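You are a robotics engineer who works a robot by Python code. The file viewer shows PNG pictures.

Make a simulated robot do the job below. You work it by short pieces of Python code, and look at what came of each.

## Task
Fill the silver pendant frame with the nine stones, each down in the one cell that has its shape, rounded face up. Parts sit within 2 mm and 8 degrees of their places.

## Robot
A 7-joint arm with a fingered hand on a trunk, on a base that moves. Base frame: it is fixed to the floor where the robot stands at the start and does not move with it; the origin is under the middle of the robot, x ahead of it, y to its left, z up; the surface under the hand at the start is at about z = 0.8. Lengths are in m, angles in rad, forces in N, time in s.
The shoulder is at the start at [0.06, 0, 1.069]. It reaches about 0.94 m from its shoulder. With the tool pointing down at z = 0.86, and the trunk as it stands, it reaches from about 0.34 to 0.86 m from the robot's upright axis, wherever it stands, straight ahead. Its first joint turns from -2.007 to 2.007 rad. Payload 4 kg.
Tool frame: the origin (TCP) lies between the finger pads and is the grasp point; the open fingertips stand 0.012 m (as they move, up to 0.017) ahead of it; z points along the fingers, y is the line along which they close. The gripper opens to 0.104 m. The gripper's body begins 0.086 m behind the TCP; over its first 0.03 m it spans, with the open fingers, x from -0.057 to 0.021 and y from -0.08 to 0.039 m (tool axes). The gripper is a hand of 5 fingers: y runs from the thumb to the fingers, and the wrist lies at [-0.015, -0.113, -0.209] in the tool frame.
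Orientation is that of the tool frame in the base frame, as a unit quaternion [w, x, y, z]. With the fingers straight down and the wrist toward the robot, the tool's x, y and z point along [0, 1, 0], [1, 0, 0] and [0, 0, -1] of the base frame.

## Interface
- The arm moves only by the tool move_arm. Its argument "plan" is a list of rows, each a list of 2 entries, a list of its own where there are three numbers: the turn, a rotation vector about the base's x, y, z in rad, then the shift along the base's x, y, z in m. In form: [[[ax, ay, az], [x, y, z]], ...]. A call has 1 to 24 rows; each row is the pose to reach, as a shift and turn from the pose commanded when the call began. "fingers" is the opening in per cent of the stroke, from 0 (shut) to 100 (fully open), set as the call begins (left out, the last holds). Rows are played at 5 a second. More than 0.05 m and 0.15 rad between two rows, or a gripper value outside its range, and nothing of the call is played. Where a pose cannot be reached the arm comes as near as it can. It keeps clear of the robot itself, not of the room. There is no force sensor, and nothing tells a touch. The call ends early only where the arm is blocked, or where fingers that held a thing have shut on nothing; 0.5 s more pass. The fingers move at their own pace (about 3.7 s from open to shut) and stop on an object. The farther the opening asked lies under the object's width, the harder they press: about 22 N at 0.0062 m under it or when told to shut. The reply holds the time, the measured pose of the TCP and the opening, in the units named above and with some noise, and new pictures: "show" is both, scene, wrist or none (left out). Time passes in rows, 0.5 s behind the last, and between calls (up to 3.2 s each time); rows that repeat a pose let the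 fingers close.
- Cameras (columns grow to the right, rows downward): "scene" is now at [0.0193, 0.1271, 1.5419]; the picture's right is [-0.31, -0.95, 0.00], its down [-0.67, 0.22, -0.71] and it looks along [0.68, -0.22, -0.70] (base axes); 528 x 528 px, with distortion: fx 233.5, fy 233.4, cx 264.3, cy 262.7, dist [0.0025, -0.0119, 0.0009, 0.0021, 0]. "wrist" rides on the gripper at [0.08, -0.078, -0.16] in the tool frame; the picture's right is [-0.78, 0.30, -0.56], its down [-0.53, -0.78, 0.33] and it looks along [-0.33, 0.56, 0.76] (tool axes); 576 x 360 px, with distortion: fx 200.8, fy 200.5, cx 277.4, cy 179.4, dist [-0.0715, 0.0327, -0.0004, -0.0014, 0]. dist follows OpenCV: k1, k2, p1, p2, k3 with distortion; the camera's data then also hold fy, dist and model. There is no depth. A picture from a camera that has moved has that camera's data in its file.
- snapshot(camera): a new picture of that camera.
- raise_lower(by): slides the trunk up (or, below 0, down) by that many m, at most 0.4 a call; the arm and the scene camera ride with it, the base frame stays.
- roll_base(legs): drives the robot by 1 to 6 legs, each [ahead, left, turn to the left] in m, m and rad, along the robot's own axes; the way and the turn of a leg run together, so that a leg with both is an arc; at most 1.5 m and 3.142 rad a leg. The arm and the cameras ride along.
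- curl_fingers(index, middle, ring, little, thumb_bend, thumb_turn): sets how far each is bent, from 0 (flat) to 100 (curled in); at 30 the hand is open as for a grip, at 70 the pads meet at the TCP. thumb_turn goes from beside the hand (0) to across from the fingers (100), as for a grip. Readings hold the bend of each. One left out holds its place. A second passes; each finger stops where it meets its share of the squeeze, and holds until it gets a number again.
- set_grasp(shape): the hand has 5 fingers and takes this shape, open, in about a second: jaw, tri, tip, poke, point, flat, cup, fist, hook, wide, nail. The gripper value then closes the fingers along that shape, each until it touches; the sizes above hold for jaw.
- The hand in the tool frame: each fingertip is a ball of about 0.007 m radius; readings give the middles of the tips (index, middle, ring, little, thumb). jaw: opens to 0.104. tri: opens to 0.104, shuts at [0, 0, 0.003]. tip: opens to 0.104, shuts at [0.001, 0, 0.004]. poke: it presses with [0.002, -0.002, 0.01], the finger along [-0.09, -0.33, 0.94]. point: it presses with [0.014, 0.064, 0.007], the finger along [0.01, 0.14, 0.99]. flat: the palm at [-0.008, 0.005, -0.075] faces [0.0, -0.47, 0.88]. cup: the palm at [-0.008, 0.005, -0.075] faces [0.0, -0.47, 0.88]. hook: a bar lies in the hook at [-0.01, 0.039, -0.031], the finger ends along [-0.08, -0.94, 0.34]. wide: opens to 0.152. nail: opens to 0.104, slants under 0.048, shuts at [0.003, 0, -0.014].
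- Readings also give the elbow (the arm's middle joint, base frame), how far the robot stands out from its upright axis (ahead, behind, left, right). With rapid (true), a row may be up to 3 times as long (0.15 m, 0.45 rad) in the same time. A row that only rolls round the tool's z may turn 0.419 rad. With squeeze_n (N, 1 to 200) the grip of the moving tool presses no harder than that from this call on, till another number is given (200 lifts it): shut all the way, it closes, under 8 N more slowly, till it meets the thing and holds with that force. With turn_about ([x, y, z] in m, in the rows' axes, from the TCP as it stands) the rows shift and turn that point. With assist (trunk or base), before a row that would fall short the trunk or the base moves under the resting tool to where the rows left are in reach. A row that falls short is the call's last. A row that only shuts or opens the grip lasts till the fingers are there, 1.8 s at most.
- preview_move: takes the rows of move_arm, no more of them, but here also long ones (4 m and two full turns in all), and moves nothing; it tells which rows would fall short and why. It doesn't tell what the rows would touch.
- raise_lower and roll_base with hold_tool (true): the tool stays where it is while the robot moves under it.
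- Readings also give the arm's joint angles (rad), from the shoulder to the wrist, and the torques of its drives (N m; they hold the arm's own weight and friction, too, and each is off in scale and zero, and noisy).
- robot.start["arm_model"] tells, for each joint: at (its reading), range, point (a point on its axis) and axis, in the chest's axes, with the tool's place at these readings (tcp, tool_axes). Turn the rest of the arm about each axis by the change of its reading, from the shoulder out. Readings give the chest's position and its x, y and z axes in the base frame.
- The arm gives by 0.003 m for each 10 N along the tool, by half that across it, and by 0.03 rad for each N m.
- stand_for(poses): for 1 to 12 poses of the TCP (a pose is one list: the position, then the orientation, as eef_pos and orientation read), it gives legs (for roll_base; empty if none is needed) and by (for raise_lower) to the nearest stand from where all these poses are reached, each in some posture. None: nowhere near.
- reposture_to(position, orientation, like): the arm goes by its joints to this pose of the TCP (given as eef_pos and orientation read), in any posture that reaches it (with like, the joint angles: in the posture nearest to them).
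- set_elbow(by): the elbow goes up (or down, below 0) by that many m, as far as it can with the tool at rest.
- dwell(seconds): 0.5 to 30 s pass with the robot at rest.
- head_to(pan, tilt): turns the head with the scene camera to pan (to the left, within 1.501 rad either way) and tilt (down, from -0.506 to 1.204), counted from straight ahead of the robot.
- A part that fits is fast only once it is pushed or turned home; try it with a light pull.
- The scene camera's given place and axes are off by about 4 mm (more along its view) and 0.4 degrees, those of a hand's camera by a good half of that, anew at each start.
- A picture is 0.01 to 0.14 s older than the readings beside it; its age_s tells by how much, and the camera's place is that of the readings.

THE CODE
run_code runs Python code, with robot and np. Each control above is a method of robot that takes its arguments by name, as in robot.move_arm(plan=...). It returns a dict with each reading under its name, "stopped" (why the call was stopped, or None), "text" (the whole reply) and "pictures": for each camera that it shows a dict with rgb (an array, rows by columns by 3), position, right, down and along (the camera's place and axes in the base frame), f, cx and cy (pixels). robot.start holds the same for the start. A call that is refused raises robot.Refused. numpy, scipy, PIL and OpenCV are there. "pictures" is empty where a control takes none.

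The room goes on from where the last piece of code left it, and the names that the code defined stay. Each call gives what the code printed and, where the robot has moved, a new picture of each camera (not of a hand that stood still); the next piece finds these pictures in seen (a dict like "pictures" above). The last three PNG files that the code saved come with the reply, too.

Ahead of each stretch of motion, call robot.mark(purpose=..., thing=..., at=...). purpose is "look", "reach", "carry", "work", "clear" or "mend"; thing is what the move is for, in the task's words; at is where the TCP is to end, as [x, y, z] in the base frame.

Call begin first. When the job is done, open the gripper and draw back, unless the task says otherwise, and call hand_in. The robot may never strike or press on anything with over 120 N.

Request:
begin()

```text
The code runs in /workdir/runs/start0.
time: 0.0
eef_pos: [0.3811, -0.2902, 1.112]
orientation: [-0.001, 0.707, 0.708, 0.0]
width: 0.1037
shape: jaw
bend: [30.0, 30.0, 30.0, 30.0, 30.0, 97.0]
fingertips: [[0.0059, 0.0573, 0.0032], [-0.011, 0.0591, 0.0044], [-0.0279, 0.0588, 0.0004], [-0.0433, 0.0569, -0.019], [0.0002, -0.0596, 0.0025]]
joint angles: [1.358, 0.101, 0.415, 1.754, 0.581, 0.974, -1.206]
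joint torques: [0.18, -8.45, 0.02, -7.84, 0.77, -0.25, 0.03]
elbow: [0.0674, -0.0353, 1.4189]
trunk travel left (down, up): [-0.649, 0.341]
robot x, y, heading: [-0.0001, -0.0015, 0.005]
stands out: [0.458, 0.276, 0.276, 0.359]
chest position: [0.0003, -0.0005, 1.0682]
chest axes: [[1.0, 0.0, -0.0006], [0.0, 1.0, 0.0001], [0.0006, -0.0001, 1.0]]
head pan, tilt: [-0.316, 0.78]
at 0 s; pictures: scene, wrist
```

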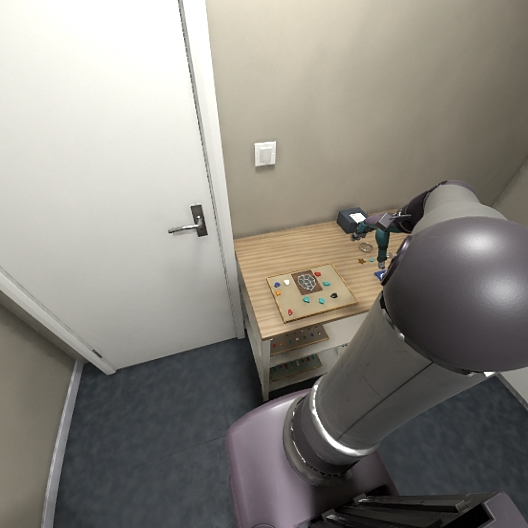

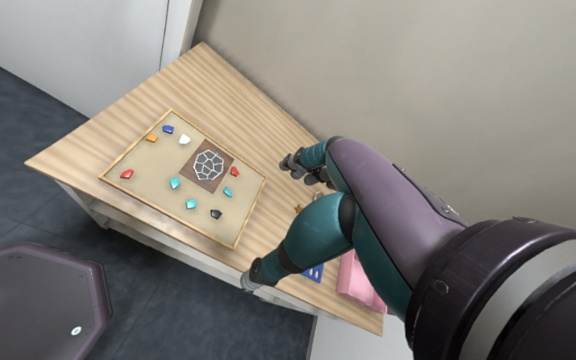

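```python
import cv2, pickle
from PIL import Image
s=robot.start
for k,v in s.items():
    if k not in('pictures','text'): print(k,v)
for c,p in s['pictures'].items():
    print(c,{k:(v if k!='rgb' else v.shape) for k,v in p.items()})
def crop(p,x0,y0,x1,y1,sc,name):
    im=p['rgb'][y0:y1,x0:x1]
    im=cv2.resize(im,None,fx=sc,fy=sc,interpolation=cv2.INTER_CUBIC)
    Image.fromarray(im).save(name)
crop(s['pictures']['scene'],255,250,375,340,8,'a.png')
crop(s['pictures']['wrist'],90,95,280,260,6,'b.png')
```

```text
stopped None
time 0.0
eef_pos [0.3811, -0.2902, 1.112]
orientation [-0.001, 0.707, 0.708, 0.0]
width 0.1037
shape jaw
bend [30.0, 30.0, 30.0, 30.0, 30.0, 97.0]
fingertips [[0.0059, 0.0573, 0.0032], [-0.011, 0.0591, 0.0044], [-0.0279, 0.0588, 0.0004], [-0.0433, 0.0569, -0.019], [0.0002, -0.0596, 0.0025]]
joint angles [1.358, 0.101, 0.415, 1.754, 0.581, 0.974, -1.206]
joint torques [0.18, -8.45, 0.02, -7.84, 0.77, -0.25, 0.03]
elbow [0.0674, -0.0353, 1.4189]
trunk travel left (down, up) [-0.649, 0.341]
robot x, y, heading [-0.0001, -0.0015, 0.005]
stands out [0.458, 0.276, 0.276, 0.359]
chest position [0.0003, -0.0005, 1.0682]
chest axes [[1.0, 0.0, -0.0006], [0.0, 1.0, 0.0001], [0.0006, -0.0001, 1.0]]
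head pan, tilt [-0.316, 0.78]
arm_model {'at': [1.35752, 0.10123, 0.41591, 1.75371, 0.58102, 0.97354, -1.2062], 'range': [[-1.95477, 1.95477], [-0.31416, 2.70526], [-2.56563, 2.56563], [0.03491, 2.6529], [-2.86234, 2.86234], [-2.00713, 2.00713], [-3.00197, 3.00197]], 'point': [[0.0595, 0.0001, -0.0999], [0.0594, 0.0001, 0.0001], [0.0616, -0.0102, 0.1046], [0.0667, -0.0344, 0.3484], [0.131, -0.1209, 0.318], [0.2676, -0.3048, 0.2534], [0.3097, -0.3048, 0.1975]], 'axis': [[0.0006, -0.0001, -1.0], [0.9773, 0.2117, 0.0005], [0.0208, -0.0986, 0.9949], [0.8089, 0.5864, 0.0412], [0.5739, -0.7726, -0.2714], [0.7461, 0.3567, 0.5623], [0.6019, -0.0002, -0.7986]], 'slides': [False, False, False, False, False, False, False], 'tcp': [0.3811, -0.2898, 0.0442], 'tool_axes': [[0.0001, 1.0, -0.0002], [1.0, -0.0001, 0.0001], [0.0001, -0.0002, -1.0]]}
scene {'position': array([0.0193, 0.1271, 1.5419]), 'right': array([-0.3099, -0.9508,  0.    ]), 'down': array([-0.6693,  0.2181, -0.7103]), 'along': array([ 0.6753, -0.2201, -0.7039]), 'f': 233.5, 'cx': 264.3, 'cy': 262.7, 'fy': 233.4, 'dist': array([ 0.0025, -0.0119,  0.0009,  0.0021,  0.    ]), 'model': 'radial', 'age_s': 0.037, 'rgb': (528, 528, 3)}
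wrist {'position': array([ 0.3034, -0.2103,  1.2719]), 'right': array([ 0.2969, -0.7758,  0.5569]), 'down': array([-0.7775, -0.5349, -0.3306]), 'along': array([ 0.5543, -0.3348, -0.762 ]), 'f': 200.8, 'cx': 277.4, 'cy': 179.4, 'fy': 200.5, 'dist': array([-0.0715,  0.0327, -0.0004, -0.0014,  0.    ]), 'model': 'radial', 'age_s': 0.042, 'rgb': (360, 576, 3)}
at 0 s; pictures: a.png, b.png
```

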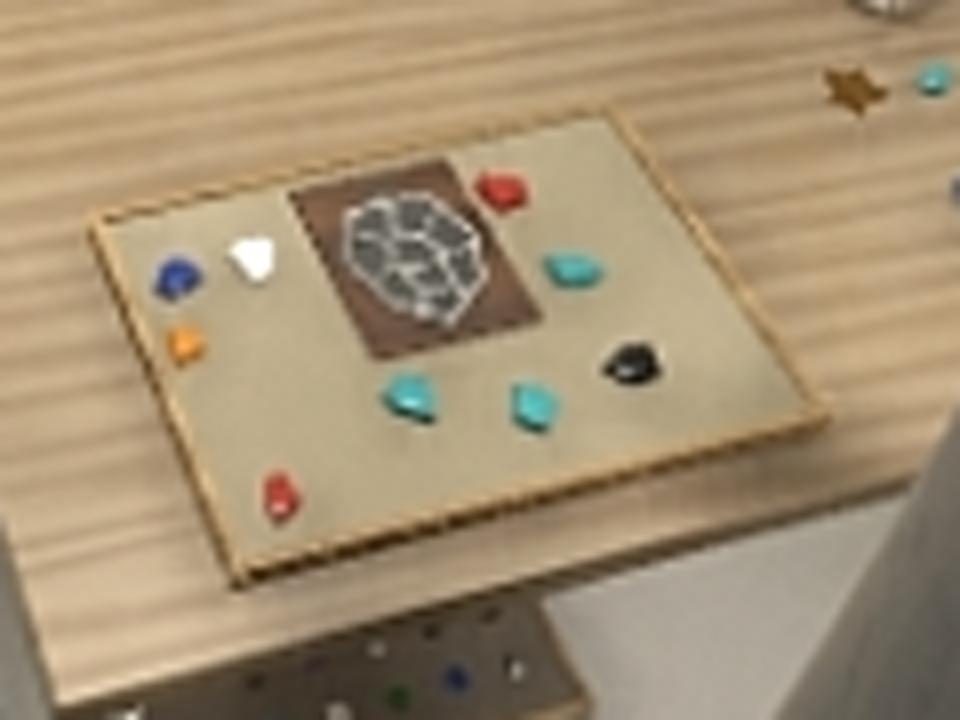

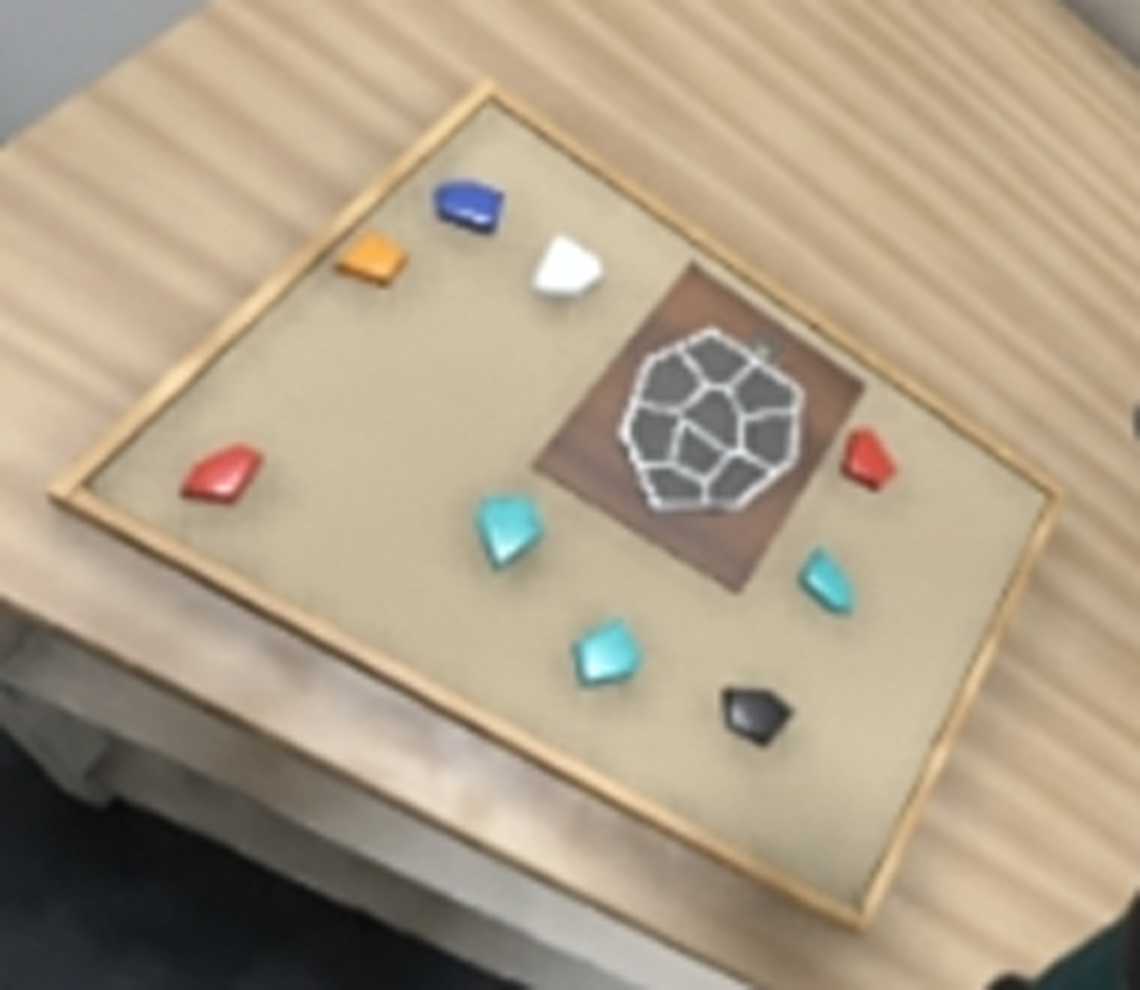

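```python
from scipy.spatial.transform import Rotation as Rot
from scipy.optimize import least_squares
def Kof(p): return np.array([[p['f'],0,p['cx']],[0,p['fy'],p['cy']],[0,0,1.]])
def Rof(p):
    R=np.array([p['right'],p['down'],p['along']]).T
    u,_,vt=np.linalg.svd(R); return u@vt
def proj(p,P):
    P=np.asarray(P,float); sh=P.shape[:-1]
    c=(P.reshape(-1,3)-p['position'])@Rof(p)
    x=c[:,0]/c[:,2]; y=c[:,1]/c[:,2]
    k1,k2,p1,p2,k3=p['dist']; r2=x*x+y*y
    f=1+k1*r2+k2*r2**2+k3*r2**3
    xd=x*f+2*p1*x*y+p2*(r2+2*x*x); yd=y*f+p1*(r2+2*y*y)+2*p2*x*y
    return np.stack([p['f']*xd+p['cx'],p['fy']*yd+p['cy']],-1).reshape(sh+(2,))
def ray(p,uv):
    uv=np.asarray(uv,float).reshape(-1,1,2)
    n=cv2.undistortPointsIter(uv,Kof(p),np.array(p['dist'],float),None,None,(cv2.TERM_CRITERIA_COUNT|cv2.TERM_CRITERIA_EPS,50,1e-9)).reshape(-1,2)
    d=np.c_[n,np.ones(len(n))]@Rof(p).T
    return d/np.linalg.norm(d,axis=1,keepdims=True)
def onz(p,uv,z):
    d=ray(p,uv); t=(z-p['position'][2])/d[:,2]
    return p['position']+d*t[:,None]
def tri(obs):
    A=np.zeros((3,3)); b=np.zeros(3)
    for p,uv in obs:
        d=ray(p,uv)[0]; M=np.eye(3)-np.outer(d,d); A+=M; b+=M@p['position']
    X=np.linalg.solve(A,b)
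    return X,[np.round(proj(p,X)-uv,2) for p,uv in obs]
def ortho(p,x0,x1,y0,y1,z,res,img=None):
    # picture up = +x, picture right = -y
    xs=np.arange(x1,x0,-res); ys=np.arange(y1,y0,-res)
    X,Y=np.meshgrid(xs,ys,indexing='ij')
    uv=proj(p,np.stack([X,Y,np.full_like(X,z)],-1)).astype(np.float32)
    return cv2.remap(p['rgb'] if img is None else img,uv[...,0],uv[...,1],cv2.INTER_CUBIC)
S0=s['pictures']['scene']; W0=s['pictures']['wrist']
def a2(u,v): return np.array([255+(u+.5)/8-.5,250+(v+.5)/8-.5])
def b2(u,v): return np.array([90+(u+.5)/6-.5,95+(v+.5)/6-.5])
pairs={'blue':((178,277),(469,204)),'white':((253,259),(567,268)),'orange':((184,344),(372,258)),'red1':((280,497),(222,474)),'t1':((410,397),(508,528)),'t2':((535,406),(607,653)),'black':((633,364),(755,714)),'t3':((573,269),(826,582)),'red2':((502,190),(868,458)),
'pad1':((290,192),(693,261)),'pad2':((443,157),(864,386)),'pad3':((543,320),(739,592)),'pad4':((375,360),(532,465)),
'tr1':((88,218),(488,88)),'tr2':((608,103),(1058,494)),'tr3':((828,410),(862,922)),'tr4':((236,578),(54,492))}
for k,(a,b) in pairs.items():
    X,e=tri([(S0,a2(*a)),(W0,b2(*b))]); print(k,np.round(X,4),e)
```

```text
blue [ 0.5684 -0.1046  0.832 ] [array([0.21, 0.37]), array([ 0.23, -0.69])]
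white [ 0.5699 -0.1452  0.8293] [array([0.21, 0.35]), array([ 0.21, -0.67])]
orange [ 0.5281 -0.0932  0.8317] [array([0.3 , 0.47]), array([ 0.26, -0.94])]
red1 [ 0.4352 -0.1046  0.8308] [array([0.42, 0.46]), array([ 0.16, -1.12])]
t1 [ 0.4674 -0.1836  0.83  ] [array([0.49, 0.49]), array([ 0.13, -1.17])]
t2 [ 0.4437 -0.235   0.8332] [array([0.41, 0.32]), array([ 0.01, -0.87])]
black [ 0.4509 -0.2911  0.8329] [array([0.59, 0.38]), array([-0.08, -1.13])]
t3 [ 0.5109 -0.2915  0.8342] [array([0.44, 0.39]), array([ 0.06, -0.94])]
red2 [ 0.5703 -0.283   0.8331] [array([0.32, 0.4 ]), array([ 0.17, -0.8 ])]
pad1 [ 0.6069 -0.1807  0.8281] [array([0.21, 0.39]), array([ 0.25, -0.69])]
pad2 [ 0.6039 -0.2672  0.8281] [array([0.39, 0.59]), array([ 0.32, -1.07])]
pad3 [ 0.4905 -0.2648  0.8292] [array([0.38, 0.33]), array([ 0.05, -0.82])]
pad4 [ 0.4931 -0.1776  0.8286] [array([0.44, 0.5 ]), array([ 0.18, -1.12])]
tr1 [ 0.6265 -0.0774  0.8216] [array([0.27, 0.59]), array([ 0.42, -1.03])]
tr2 [ 0.6118 -0.3685  0.8305] [array([0.35, 0.43]), array([ 0.19, -0.83])]
tr3 [ 0.3997 -0.3613  0.8352] [array([0.39, 0.13]), array([-0.2 , -0.62])]
tr4 [ 0.4078 -0.0728  0.8236] [array([0.31, 0.33]), array([ 0.12, -0.84])]
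at 0 s; pictures: none, as the robot has not moved
```

```python
import time
t0=time.time()
r=robot.snapshot(camera='wrist'); print(r.keys()); print(r['text']); print(time.time()-t0)
def snap(cam='wrist',n=8):
    ps=[];rs=[]
    for i in range(n):
        r=robot.snapshot(camera=cam); ps.append(r['pictures'][cam]); rs.append(r)
    p=dict(ps[0]); p['f32']=np.mean([q['rgb'].astype(np.float32) for q in ps],0); p['rgb']=np.clip(p['f32']+.5,0,255).astype(np.uint8)
    for k in('position','right','down','along'): p[k]=np.mean([q[k] for q in ps],0)
    p['sd']=np.std([q['position'] for q in ps],0); p['noise']=np.std([q['rgb'].astype(np.float32) for q in ps],0).mean()
    p['rs']=[{k:v for k,v in r.items() if k!='pictures'} for r in rs]
    return p
W0=snap('wrist',8); print(W0['sd'],W0['noise'],W0['rs'][-1], time.time()-t0)
Image.fromarray(ortho(W0,0.39,0.63,-0.38,-0.06,0.83,0.0003)).save('a.png')
```

```text
dict_keys(['stopped', 'text', 'taken', 'pictures'])
taken
0.7822110652923584
[5.55111512e-17 2.77555756e-17 2.22044605e-16] 6.0340304 {'stopped': None, 'text': 'taken', 'taken': ''} 2.9955697059631348
at 0 s; pictures: a.png
```

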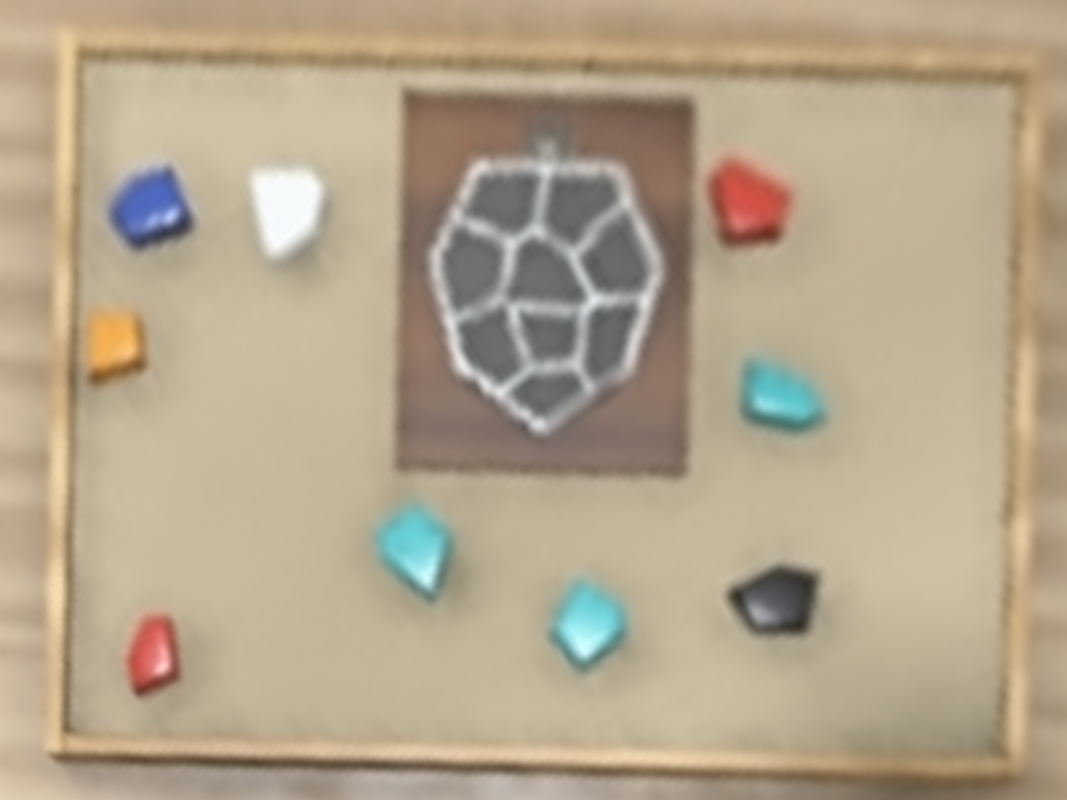

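```python
AM=s['arm_model']; q0=np.array(AM['at']); QR=np.array(AM['range']); PT=np.array(AM['point']); AX=np.array(AM['axis']); AX/=np.linalg.norm(AX,axis=1,keepdims=True)
def fk(q):
    R=np.eye(3); t=np.zeros(3); pts=[]
    for i in range(7):
        pts.append(R@PT[i]+t)
        Ri=Rot.from_rotvec(AX[i]*(q[i]-q0[i])).as_matrix(); ti=PT[i]-Ri@PT[i]
        t=R@ti+t; R=R@Ri
    return R@np.array(AM['tcp'])+t, R@np.array(AM['tool_axes']).T, np.array(pts)
R0=np.array([[0,1,0],[1,0,0],[0,0,-1.]]).T
def Rz(a): return Rot.from_rotvec([0,0,a]).as_matrix()
def Ryaw(deg): return Rz(np.radians(deg))@R0
chest=np.array(s['chest position'])
def ik(p,R,qi,ch=chest):
    def f(q):
        a,B,_=fk(q); return np.r_[(a+ch-p)*5,Rot.from_matrix(B@R.T).as_rotvec(),0.003*(q-qi)]
    r=least_squares(f,np.clip(qi,QR[:,0]+1e-3,QR[:,1]-1e-3),bounds=(QR[:,0],QR[:,1]))
    return r.x,np.linalg.norm(r.fun[:6])
for P in ([0.55,-0.22,0.84],[0.44,-0.1,0.84],[0.45,-0.29,0.84]):
    print(P)
    for sg in(1,-1):
        q=q0.copy()
        for a in range(0,181,15):
            q,e=ik(np.array(P),Ryaw(sg*a),q)
            if a%30==0: print(sg*a,np.round(q,2),round(e,3),np.round(fk(q)[2][3]+chest,2))
for a in (-150,-120,-90,-60,60,90,120,150):
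    r=robot.preview_move(plan=[[[0,0,0],[0.17,0.07,-0.22]],[[0,0,np.radians(a)],[0.17,0.07,-0.27]]])
    print(a,r['text'])
```

```text
[0.55, -0.22, 0.84]
0 [ 0.89  0.78  0.43  1.77  0.59  0.13 -1.22] 0.0 [ 0.22 -0.19  1.32]
30 [ 0.99  0.9   0.52  1.58  0.4   0.53 -1.54] 0.0 [ 0.21 -0.23  1.29]
60 [ 0.96  1.02  0.55  1.32  0.22  0.96 -1.81] 0.0 [ 0.23 -0.24  1.25]
90 [ 0.86  1.15  0.57  1.05  0.04  1.36 -2.1 ] 0.0 [ 0.27 -0.24  1.21]
120 [ 0.72  1.25  0.56  0.83 -0.14  1.67 -2.44] 0.0 [ 0.31 -0.22  1.18]
150 [ 0.6   1.28  0.54  0.75 -0.37  1.84 -2.85] 0.0 [ 0.34 -0.19  1.17]
180 [ 0.75  1.44  1.23  0.91 -1.19  2.01 -3.  ] 0.041 [ 0.31 -0.24  1.11]
0 [ 0.89  0.78  0.43  1.77  0.59  0.13 -1.22] 0.0 [ 0.22 -0.19  1.32]
-30 [ 0.45  0.7   0.02  1.84  1.03 -0.08 -0.96] 0.0 [ 0.26 -0.1   1.34]
-60 [ 0.41  0.73  0.14  1.78  1.76 -0.51 -1.21] 0.0 [ 0.27 -0.09  1.33]
-90 [ 0.34  0.82  0.17  1.6   2.08 -0.89 -1.04] 0.0 [ 0.3  -0.09  1.31]
-120 [ 0.31  0.94  0.16  1.35  2.35 -1.24 -0.83] 0.0 [ 0.33 -0.09  1.28]
-150 [ 0.33  1.07  0.15  1.08  2.59 -1.53 -0.57] 0.0 [ 0.35 -0.1   1.24]
-180 [ 0.39  1.18  0.15  0.85  2.83 -1.75 -0.24] 0.0 [ 0.36 -0.12  1.2 ]
[0.44, -0.1, 0.84]
0 [ 1.09  0.65  0.77  2.28  0.44 -0.25 -1.03] 0.0 [ 0.16 -0.19  1.35]
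30 [ 1.26  0.78  0.87  2.14  0.16  0.15 -1.32] 0.0 [ 0.13 -0.23  1.32]
60 [ 1.25  0.9   0.9   1.94 -0.03  0.58 -1.6 ] 0.0 [ 0.15 -0.26  1.29]
90 [ 1.15  1.    0.92  1.75 -0.18  0.96 -1.86] 0.0 [ 0.18 -0.27  1.26]
120 [ 1.01  1.07  0.93  1.59 -0.34  1.28 -2.13] 0.0 [ 0.22 -0.26  1.24]
150 [ 0.88  1.11  0.94  1.52 -0.52  1.51 -2.43] 0.0 [ 0.26 -0.24  1.22]
180 [ 0.78  1.11  0.96  1.55 -0.74  1.64 -2.74] 0.0 [ 0.28 -0.22  1.22]
0 [ 1.09  0.65  0.77  2.28  0.44 -0.25 -1.03] 0.0 [ 0.16 -0.19  1.35]
-30 [ 0.84  0.61  0.7   2.32  0.96 -0.59 -0.88] 0.0 [ 0.19 -0.15  1.36]
-60 [ 0.67  0.66  0.72  2.22  1.44 -0.91 -0.73] 0.0 [ 0.23 -0.13  1.34]
-90 [ 0.56  0.75  0.72  2.04  1.8  -1.18 -0.53] 0.0 [ 0.26 -0.13  1.32]
-120 [ 0.52  0.84  0.7   1.84  2.1  -1.36 -0.31] 0.0 [ 0.28 -0.13  1.3 ]
-150 [ 0.54  0.91  0.67  1.66  2.38 -1.48 -0.06] 0.0 [ 0.3  -0.14  1.28]
-180 [ 0.59  0.95  0.63  1.55  2.64 -1.5   0.22] 0.0 [ 0.29 -0.16  1.27]
[0.45, -0.29, 0.84]
0 [ 1.3   0.77  0.59  1.88  0.56  0.2  -1.47] 0.0 [ 0.12 -0.24  1.32]
30 [ 1.31  0.87  0.6   1.68  0.34  0.62 -1.71] 0.0 [ 0.13 -0.26  1.29]
60 [ 1.24  0.99  0.61  1.44  0.14  1.02 -1.95] 0.0 [ 0.16 -0.28  1.26]
90 [ 1.12  1.09  0.62  1.23 -0.05  1.37 -2.23] 0.0 [ 0.19 -0.28  1.23]
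120 [ 1.    1.15  0.63  1.1  -0.26  1.61 -2.55] 0.0 [ 0.23 -0.27  1.21]
150 [ 0.9   1.15  0.63  1.09 -0.5   1.71 -2.92] 0.0 [ 0.26 -0.25  1.21]
180 [ 1.09  1.43  1.31  1.24 -1.28  2.01 -3.  ] 0.029 [ 0.22 -0.31  1.12]
0 [ 1.3   0.77  0.59  1.88  0.56  0.2  -1.47] 0.0 [ 0.12 -0.24  1.32]
-30 [ 1.16  0.69  0.53  2.01  0.87 -0.19 -1.22] 0.0 [ 0.15 -0.21  1.34]
-60 [ 0.98  0.69  0.51  2.    1.32 -0.55 -1.09] 0.0 [ 0.18 -0.18  1.34]
-90 [ 0.85  0.76  0.52  1.87  1.69 -0.91 -0.91] 0.0 [ 0.22 -0.18  1.32]
-120 [ 0.78  0.85  0.52  1.66  1.99 -1.21 -0.71] 0.0 [ 0.25 -0.19  1.3 ]
-150 [ 0.75  0.96  0.5   1.43  2.26 -1.45 -0.47] 0.0 [ 0.27 -0.2   1.27]
-180 [ 0.76  1.05  0.48  1.22  2.51 -1.62 -0.19] 0.0 [ 0.28 -0.21  1.24]
-150 every row is in reach
fingertips at the last pose, as now bent (base frame): [[0.504, -0.254, 0.84], [0.495, -0.24, 0.839], [0.487, -0.225, 0.843], [0.481, -0.211, 0.862], [0.603, -0.19, 0.841]]
-120 every row is in reach
fingertips at the last pose, as now bent (base frame): [[0.528, -0.273, 0.84], [0.513, -0.266, 0.839], [0.498, -0.257, 0.843], [0.486, -0.248, 0.862], [0.581, -0.169, 0.841]]
-90 every row is in reach
fingertips at the last pose, as now bent (base frame): [[0.558, -0.278, 0.84], [0.541, -0.279, 0.839], [0.524, -0.279, 0.843], [0.509, -0.277, 0.862], [0.552, -0.161, 0.841]]
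-60 every row is in reach
fingertips at the last pose, as now bent (base frame): [[0.586, -0.267, 0.84], [0.572, -0.277, 0.839], [0.557, -0.285, 0.843], [0.543, -0.291, 0.862], [0.522, -0.169, 0.841]]
60 every row is in reach
fingertips at the last pose, as now bent (base frame): [[0.575, -0.167, 0.84], [0.591, -0.174, 0.839], [0.605, -0.183, 0.843], [0.617, -0.192, 0.862], [0.522, -0.271, 0.841]]
90 every row is in reach
fingertips at the last pose, as now bent (base frame): [[0.546, -0.162, 0.84], [0.563, -0.161, 0.839], [0.58, -0.161, 0.843], [0.595, -0.163, 0.862], [0.552, -0.279, 0.841]]
120 every row is in reach
fingertips at the last pose, as now bent (base frame): [[0.517, -0.173, 0.84], [0.532, -0.163, 0.839], [0.546, -0.155, 0.843], [0.56, -0.149, 0.862], [0.581, -0.271, 0.841]]
150 every row is in reach
fingertips at the last pose, as now bent (base frame): [[0.498, -0.196, 0.84], [0.506, -0.181, 0.839], [0.515, -0.166, 0.843], [0.524, -0.154, 0.862], [0.603, -0.249, 0.841]]
at 0 s; pictures: scene, wrist
```

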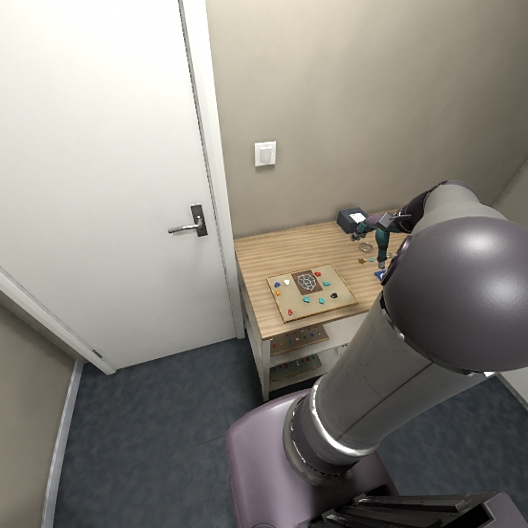

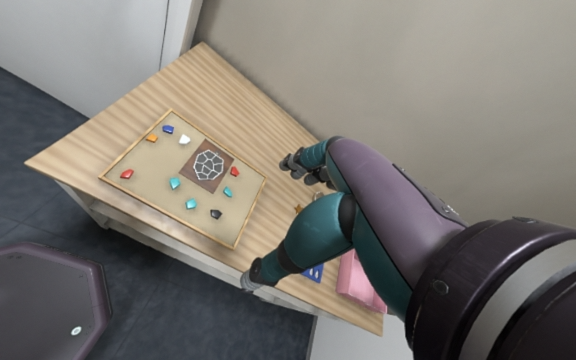

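```python
ST0={k:tri([(S0,a2(*a)),(W0,b2(*b))])[0] for k,(a,b) in pairs.items()}
print('table',onz(S0,[[234,239],[262,338],[345,220]],0.815))
CT=R0.T@(W0['position']-np.array(s['eef_pos'])); CR=R0.T@Rof(W0); print(CT,CR)
def camat(p,R):
    c=dict(W0); c['position']=np.array(p)+R@CT; M=R@CR; c['right'],c['down'],c['along']=M.T; return c
ims=[]
for P,yaw in (([0.56,-0.29,0.90],0),([0.56,-0.28,0.88],20),([0.55,-0.25,0.88],0),([0.50,-0.30,0.88],-30)):
    c=camat(P,Ryaw(yaw)); 
    U,V=np.meshgrid(np.arange(576),np.arange(360)); X=onz(c,np.c_[U.ravel(),V.ravel()],0.83); uv=proj(W0,X).reshape(360,576,2).astype(np.float32)
    im=cv2.remap(W0['rgb'],uv[...,0],uv[...,1],cv2.INTER_LINEAR)
    cv2.circle(im,tuple(proj(c,np.array(P)).astype(int).tolist()),4,(255,0,255),-1)
    ims.append(im)
Image.fromarray(np.vstack([np.hstack(ims[:2]),np.hstack(ims[2:])])).save('a.png')
```

```text
table [[ 0.92093904 -0.00955265  0.815     ]
 [ 0.37986114  0.01782207  0.815     ]
 [ 0.89410929 -0.61734427  0.815     ]]
[ 0.0799 -0.0777 -0.1599] [[-0.77574224 -0.53490611 -0.33481254]
 [ 0.29690023 -0.77754378  0.55432475]
 [-0.5568431   0.3306072   0.7619873 ]]
at 0 s; pictures: a.png
```

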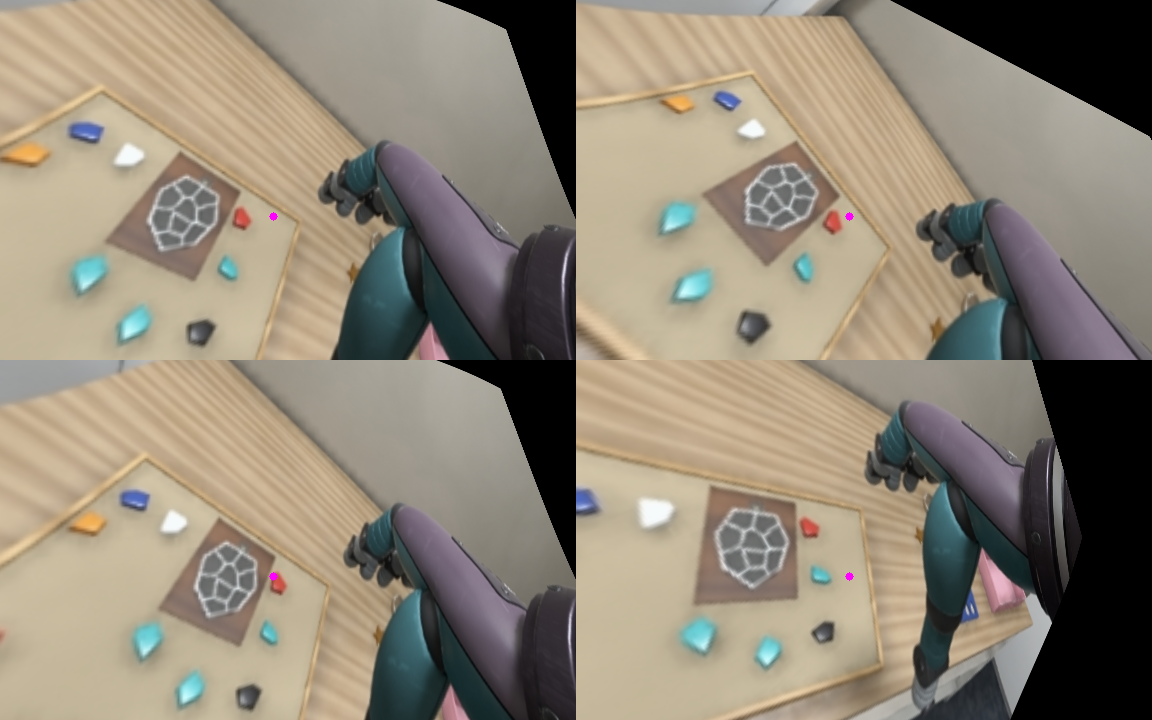

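```python
from scipy.interpolate import PchipInterpolator
CMD={'p':np.array([0.3811,-0.2902,1.112]),'R':R0.copy()}
LOG=[]; VIEWS={}
def q2R(q): return Rot.from_quat([q[1],q[2],q[3],q[0]]).as_matrix()
def yawof(R): M=R@R0.T; return np.degrees(np.arctan2(M[1,0]-M[0,1],M[0,0]+M[1,1]))
CMD['yaw']=0.
def report(r):
    R=q2R(r['orientation'])
    print('t',r['time'],'stopped',r['stopped'],'pos',r['eef_pos'],'err mm',np.round((np.array(r['eef_pos'])-CMD['p'])*1e3,1),'rot err deg',np.round(np.degrees(Rot.from_matrix(R@CMD['R'].T).as_rotvec()),2),'w',r['width'])
    print('  bend',r['bend'],'tips',r['fingertips'],'\n  q',r['joint angles'],'tau',r['joint torques'],'chest',r['chest position'],'base',r['robot x, y, heading'])
def rows_for(wps,v=0.035,w=0.13,hold=0):
    # wps: list of (x,y,z,yaw_deg[,speed of the leg]); a smooth path through them
    P=[np.r_[CMD['p'],np.radians(CMD['yaw'])]]+[np.r_[a[:3],np.radians(a[3])] for a in wps]; P=np.array(P)
    vs=np.array([a[4] if len(a)>4 else v for a in wps])
    d=np.diff(P,axis=0); T=np.maximum(np.maximum(np.linalg.norm(d[:,:3],axis=1)/vs,np.abs(d[:,3])/w),0.7)
    t=np.r_[0,np.cumsum(T)]
    f=PchipInterpolator(np.r_[-1,t,t[-1]+1],np.vstack([P[0],P,P[-1]]))
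    n=max(1,int(np.ceil(t[-1])))
    while True:
        Q=f(np.linspace(0,t[-1],n+1)); dd=np.diff(Q,axis=0)
        if np.linalg.norm(dd[:,:3],axis=1).max()<0.049 and np.abs(dd[:,3]).max()<0.148: break
        n+=1
    return np.vstack([Q[1:]]+[Q[-1:]]*hold)
def play(Q,**kw):
    r=None
    for i in range(0,len(Q),24):
        ch=Q[i:i+24]
        plan=[[[0,0,float(q[3]-np.radians(CMD['yaw']))],[float(x) for x in q[:3]-CMD['p']]] for q in ch]
        r=robot.move_arm(plan=plan,**kw); kw={}
        CMD['p']=ch[-1,:3].copy(); CMD['yaw']=float(np.degrees(ch[-1,3])); CMD['R']=Ryaw(CMD['yaw'])
        LOG.append({k:v for k,v in r.items() if k!='pictures'})
        if r['stopped']: print('STOPPED',r['text']); break
    report(r); return r
def go(wps,v=0.035,w=0.11,hold=0,**kw): return play(rows_for(wps,v,w,hold),**kw)
def view(name,n=12,cam='wrist'):
    p=snap(cam,n); p['read']=LOG[-1]; p['cmd']=(CMD['p'].copy(),CMD['yaw']); del p['rs']; VIEWS[name]=p
    pickle.dump(p,open(f'view_{name}.pkl','wb')); return p
W0['read']={k:v for k,v in s.items() if k!='pictures'}; W0['cmd']=(CMD['p'].copy(),0.); VIEWS['w0']=W0
S0=snap('scene',12)
robot.mark(purpose='reach',thing='the stones in the tray',at=[0.575,-0.30,0.885])
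r=robot.set_grasp(shape='nail'); report(r)
r=go([(0.575,-0.30,0.885,0)],fingers=30)
print(r['text'])
p=view('w1'); crop(p,0,80,330,360,4,'a.png')
Image.fromarray(ortho(p,0.39,0.63,-0.38,-0.06,0.83,0.00025)).save('b.png')
```

```text
t 0.9 stopped None pos [0.3807, -0.2901, 1.1116] err mm [-0.4  0.1 -0.4] rot err deg [0.08 0.08 0.08] w 0.1031
  bend [31.0, 90.0, 92.0, 92.0, 30.0, 97.0] tips [[-0.0006, 0.0577, 0.0028], [-0.0091, -0.0034, -0.0428], [-0.0253, -0.0075, -0.0492], [-0.0363, -0.0091, -0.0561], [0.0002, -0.0596, 0.0025]] 
  q [1.358, 0.101, 0.415, 1.756, 0.581, 0.974, -1.206] tau [0.18, -8.46, 0.31, -7.77, 0.71, -0.24, 0.06] chest [0.0003, -0.0005, 1.0682] base [-0.0001, -0.0015, 0.005]
t 4.2 stopped None pos [0.5752, -0.3002, 0.8869] err mm [ 0.2 -0.2  1.9] rot err deg [0.08 0.08 0.08] w 0.0312
  bend [70.0, 93.0, 95.0, 96.0, 50.0, 100.0] tips [[0.0025, 0.0237, -0.0139], [-0.0094, -0.0037, -0.0472], [-0.0254, -0.0068, -0.0565], [-0.035, -0.0086, -0.0615], [0.0025, -0.024, -0.0154]] 
  q [0.915, 0.798, 0.368, 1.503, 0.389, 0.396, -1.042] tau [0.89, -18.67, 2.46, -5.95, 0.4, -0.33, 0.02] chest [0.0006, -0.0011, 1.0696] base [-0.0001, -0.0015, 0.005]
time: 4.2
eef_pos: [0.5752, -0.3002, 0.8869]
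orientation: [-0.001, 0.707, 0.708, 0.0]
width: 0.0312
shape: nail
bend: [70.0, 93.0, 95.0, 96.0, 50.0, 100.0]
fingertips: [[0.0025, 0.0237, -0.0139], [-0.0094, -0.0037, -0.0472], [-0.0254, -0.0068, -0.0565], [-0.035, -0.0086, -0.0615], [0.0025, -0.024, -0.0154]]
joint angles: [0.915, 0.798, 0.368, 1.503, 0.389, 0.396, -1.042]
joint torques: [0.89, -18.67, 2.46, -5.95, 0.4, -0.33, 0.02]
elbow: [0.2143, -0.1977, 1.3127]
joints allow a turn about the tool's z of: [2.967, -1.92]
trunk travel left (down, up): [-0.649, 0.341]
robot x, y, heading: [-0.0001, -0.0015, 0.005]
stands out: [0.64, 0.276, 0.276, 0.374]
chest position: [0.0006, -0.0011, 1.0696]
chest axes: [[1.0, 0.0, -0.0014], [0.0, 1.0, 0.0006], [0.0014, -0.0006, 1.0]]
head pan, tilt: [-0.316, 0.78]
at 4 s; pictures: scene, wrist, a.png, b.png
```

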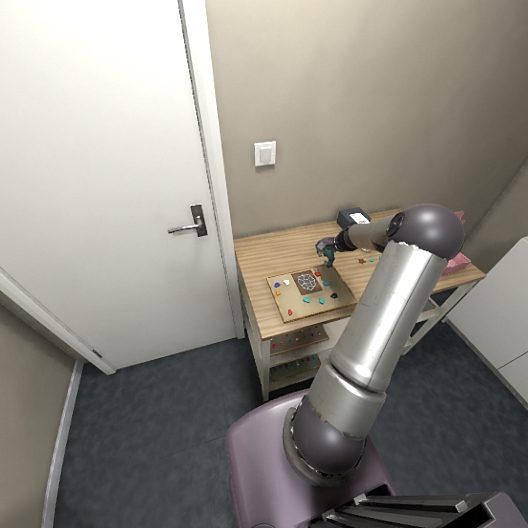

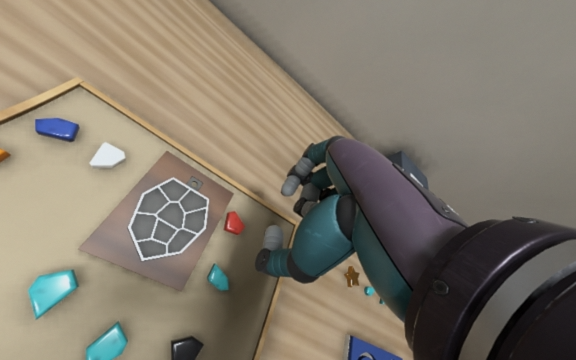

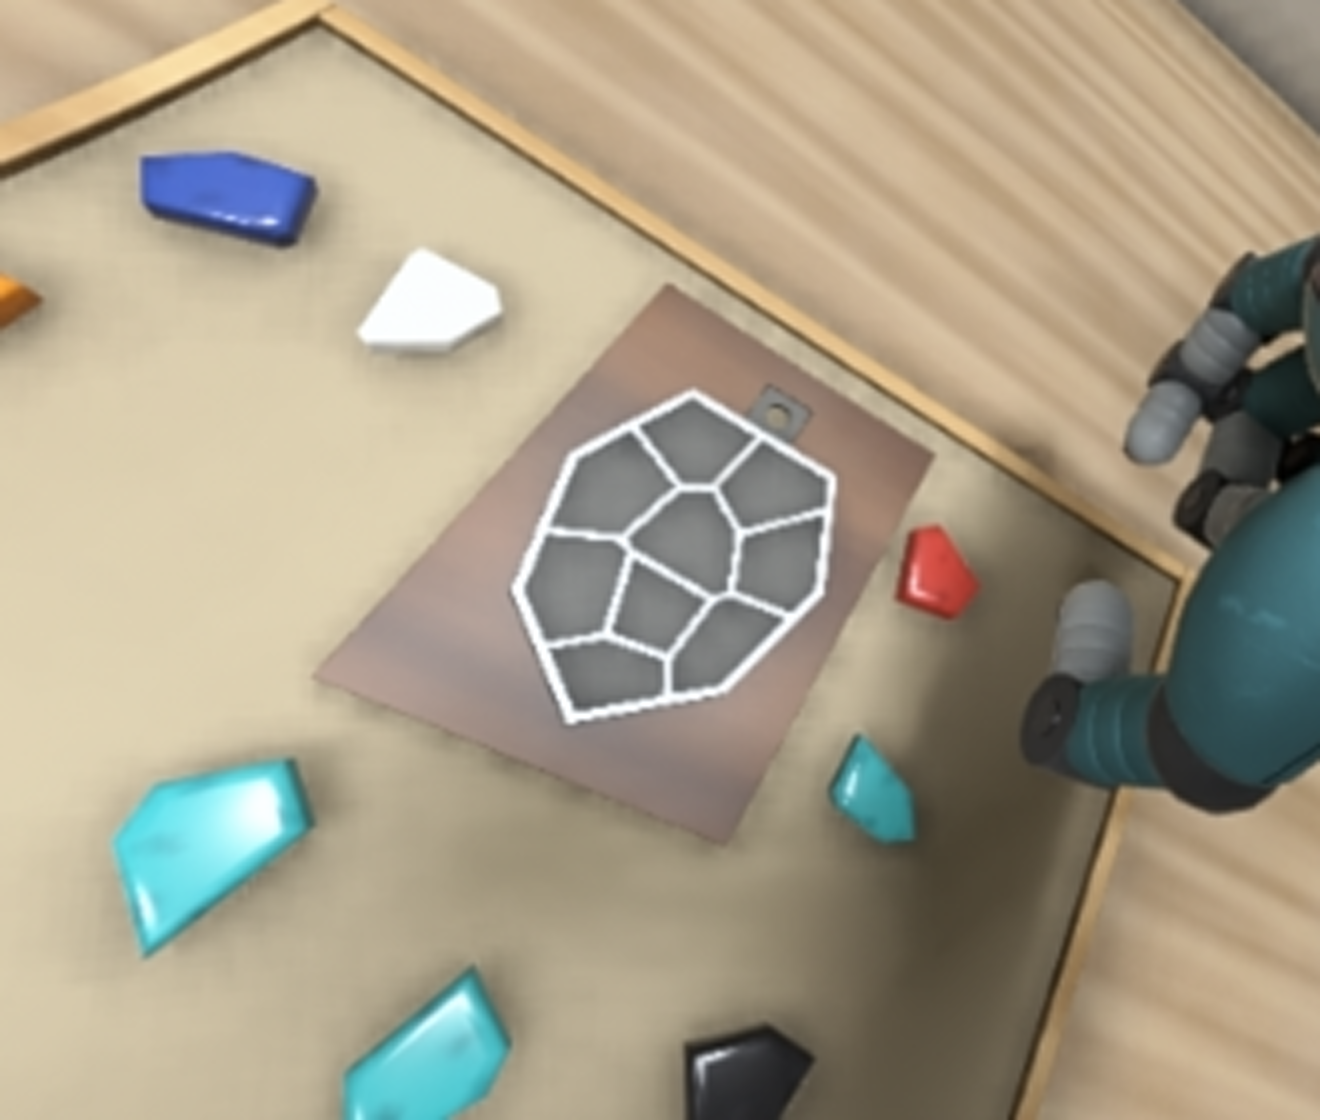

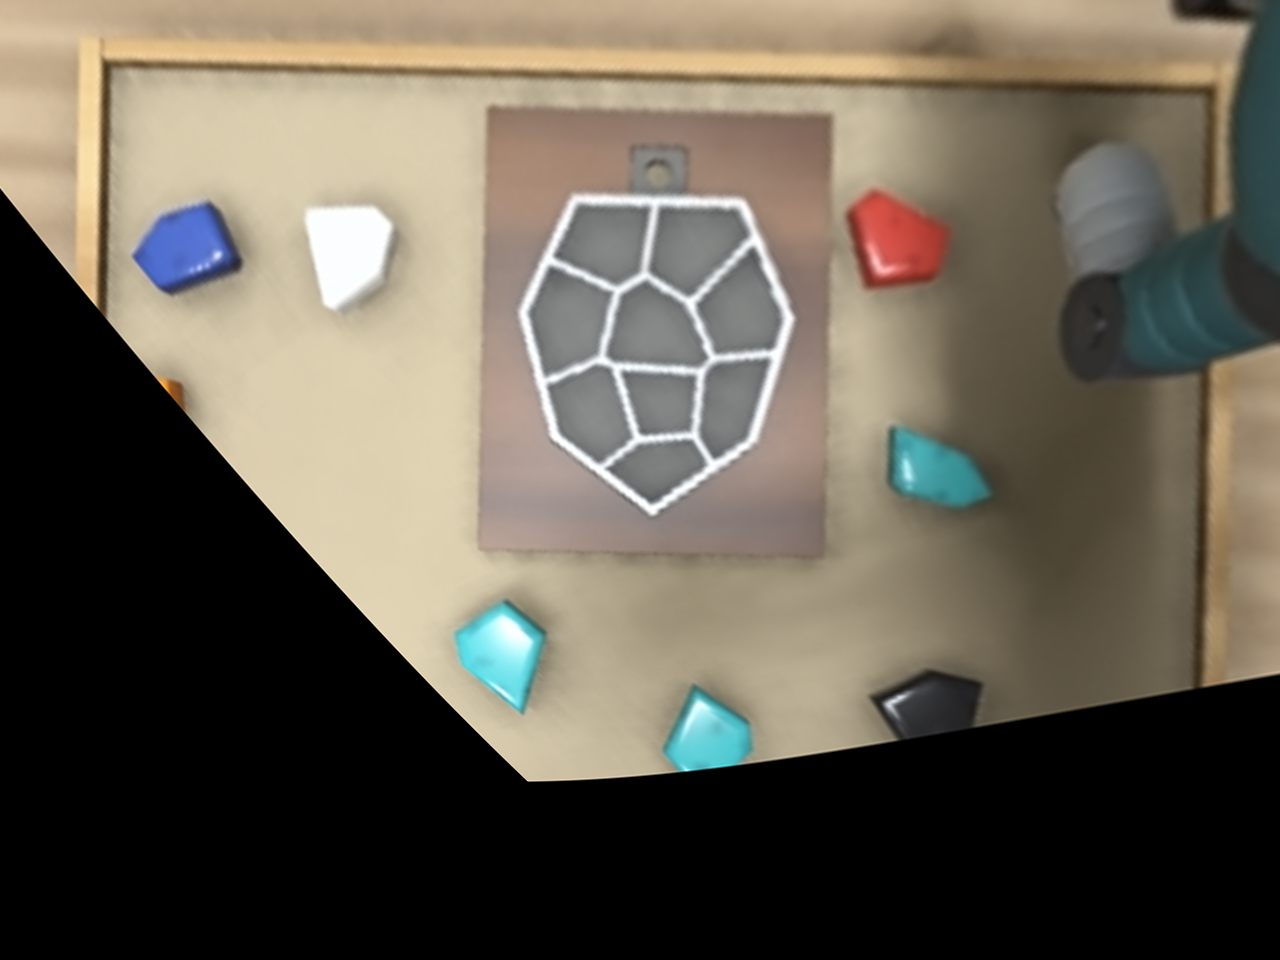

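```python
def simviews(L,name='a.png'):
    ims=[]
    for P,yaw in L:
        c=camat(P,Ryaw(yaw)); 
        U,V=np.meshgrid(np.arange(576),np.arange(360)); X=onz(c,np.c_[U.ravel(),V.ravel()],0.83); uv=proj(W0,X).reshape(360,576,2).astype(np.float32)
        im=cv2.remap(W0['rgb'],uv[...,0],uv[...,1],cv2.INTER_LINEAR)
        cv2.polylines(im,[np.array([[330,135],[282,185],[296,215],[265,228],[255,265],[300,283],[400,320]])],False,(255,0,255),1)
        ims.append(im)
    Image.fromarray(np.vstack([np.hstack(ims[:2]),np.hstack(ims[2:])])).save(name)
simviews([([0.50,-0.22,0.88],0),([0.49,-0.26,0.89],20),([0.52,-0.22,0.88],20),([0.50,-0.25,0.88],35)])
W1=VIEWS['w1']
def c2(u,v): return np.array([(u+.5)/4-.5,80+(v+.5)/4-.5])
for k,uv in dict(pad1=(668,283),pad2=(935,455),pad3=(725,846),pad4=(313,678)).items():
    print(k,tri([(W0,b2(*pairs[k][1])),(W1,c2(*uv))]))
crop(W1,25,105,135,180,10,'b.png')
```

```text
pad1 (array([ 0.60446532, -0.1814814 ,  0.82823309]), [array([0.04, 0.11]), array([-0.11, -0.25])])
pad2 (array([ 0.60407709, -0.2689848 ,  0.82332881]), [array([0.23, 0.01]), array([-0.49, -0.  ])])
pad3 (array([ 0.49049378, -0.26649787,  0.82507518]), [array([0.14, 0.04]), array([-0.36, -0.06])])
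pad4 (array([ 0.49253185, -0.17857478,  0.82387376]), [array([0.07, 0.08]), array([-0.26, -0.19])])
at 4 s; pictures: a.png, b.png
```

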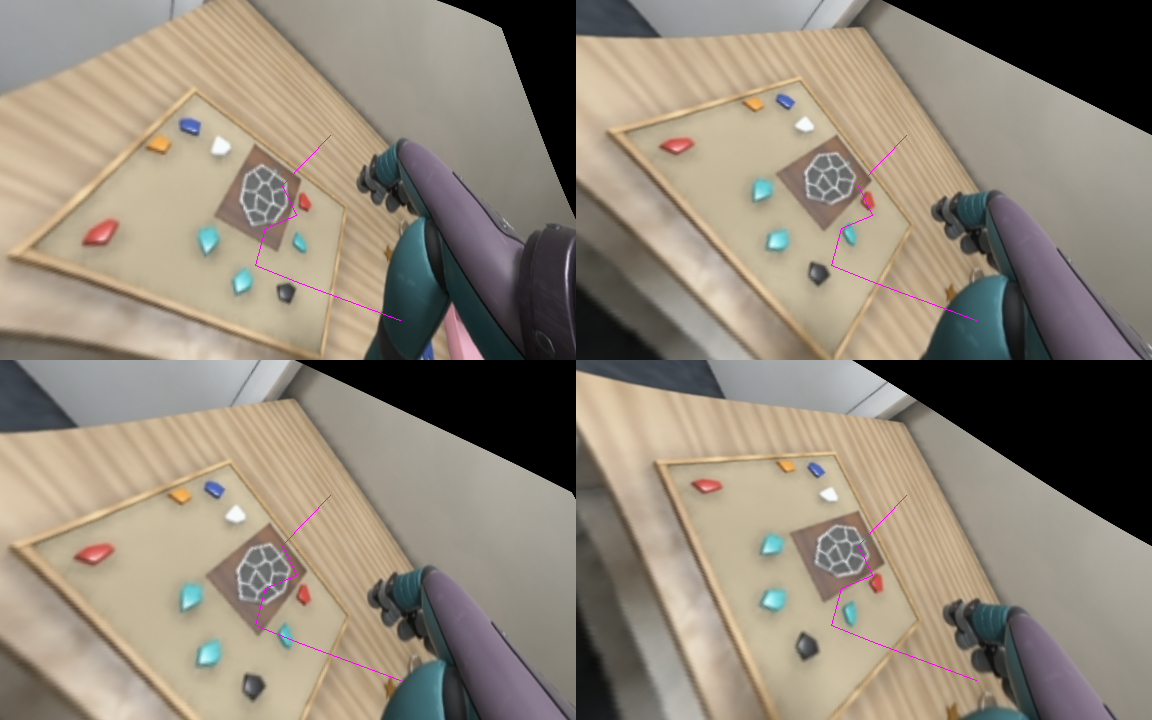

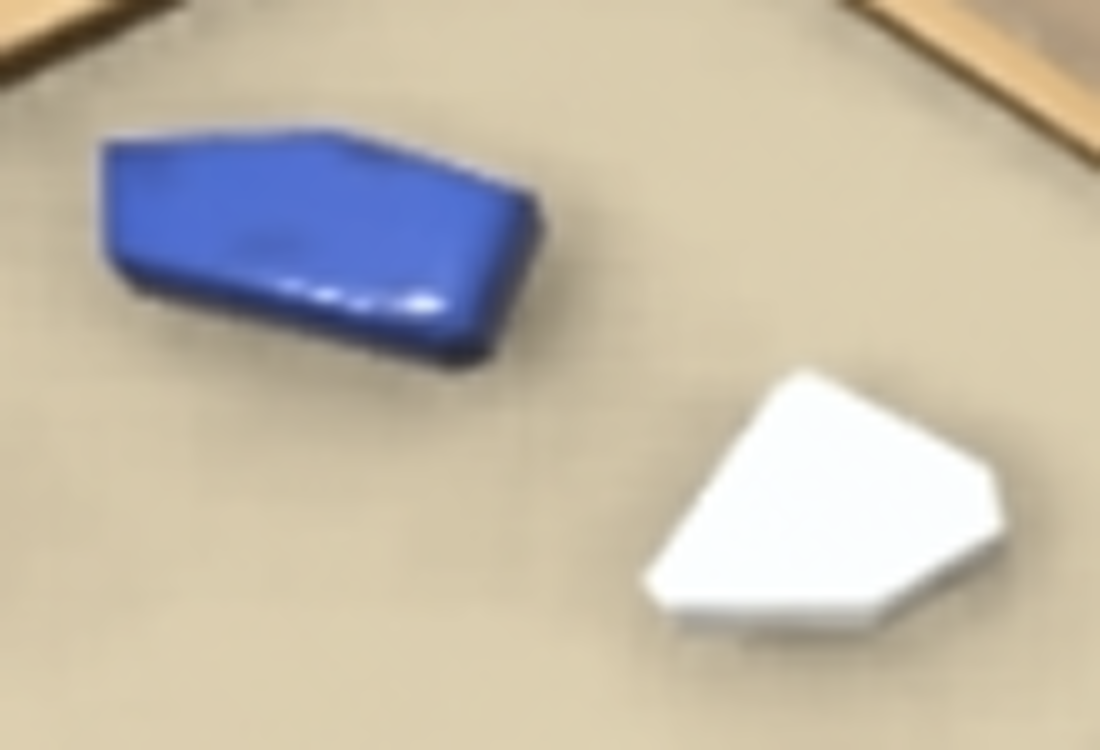

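```python
robot.mark(purpose='look',thing='the nine stones and the pendant frame',at=[0.495,-0.25,0.872])
r=go([(0.495,-0.25,0.872,12)],v=0.025)
p=view('w2'); crop(p,0,60,330,340,4,'a.png')
Image.fromarray(ortho(p,0.39,0.63,-0.38,-0.06,0.83,0.00025)).save('b.png')
print({k:p[k] for k in('position','right','down','along')},r['orientation'])
```

```text
t 5.6 stopped None pos [0.4972, -0.2513, 0.8732] err mm [ 2.2 -1.3  1.2] rot err deg [-0.41  0.04  0.02] w 0.0312
  bend [70.0, 93.0, 95.0, 96.0, 50.0, 100.0] tips [[0.0025, 0.0237, -0.0139], [-0.0094, -0.0037, -0.0472], [-0.0254, -0.0068, -0.0565], [-0.035, -0.0086, -0.0615], [0.0025, -0.024, -0.0154]] 
  q [1.183, 0.737, 0.611, 1.796, 0.387, 0.349, -1.337] tau [0.72, -14.82, 3.24, -4.83, 0.25, -0.09, -0.01] chest [0.0003, -0.0011, 1.0696] base [-0.0001, -0.0015, 0.005]
{'position': array([ 0.4024, -0.1883,  1.0318]), 'right': array([ 0.4507, -0.6953,  0.5598]), 'down': array([-0.6496, -0.6856, -0.3285]), 'along': array([ 0.6122, -0.2155, -0.7607])} [0.002, 0.629, 0.777, -0.003]
at 6 s; pictures: scene, wrist, a.png, b.png
```

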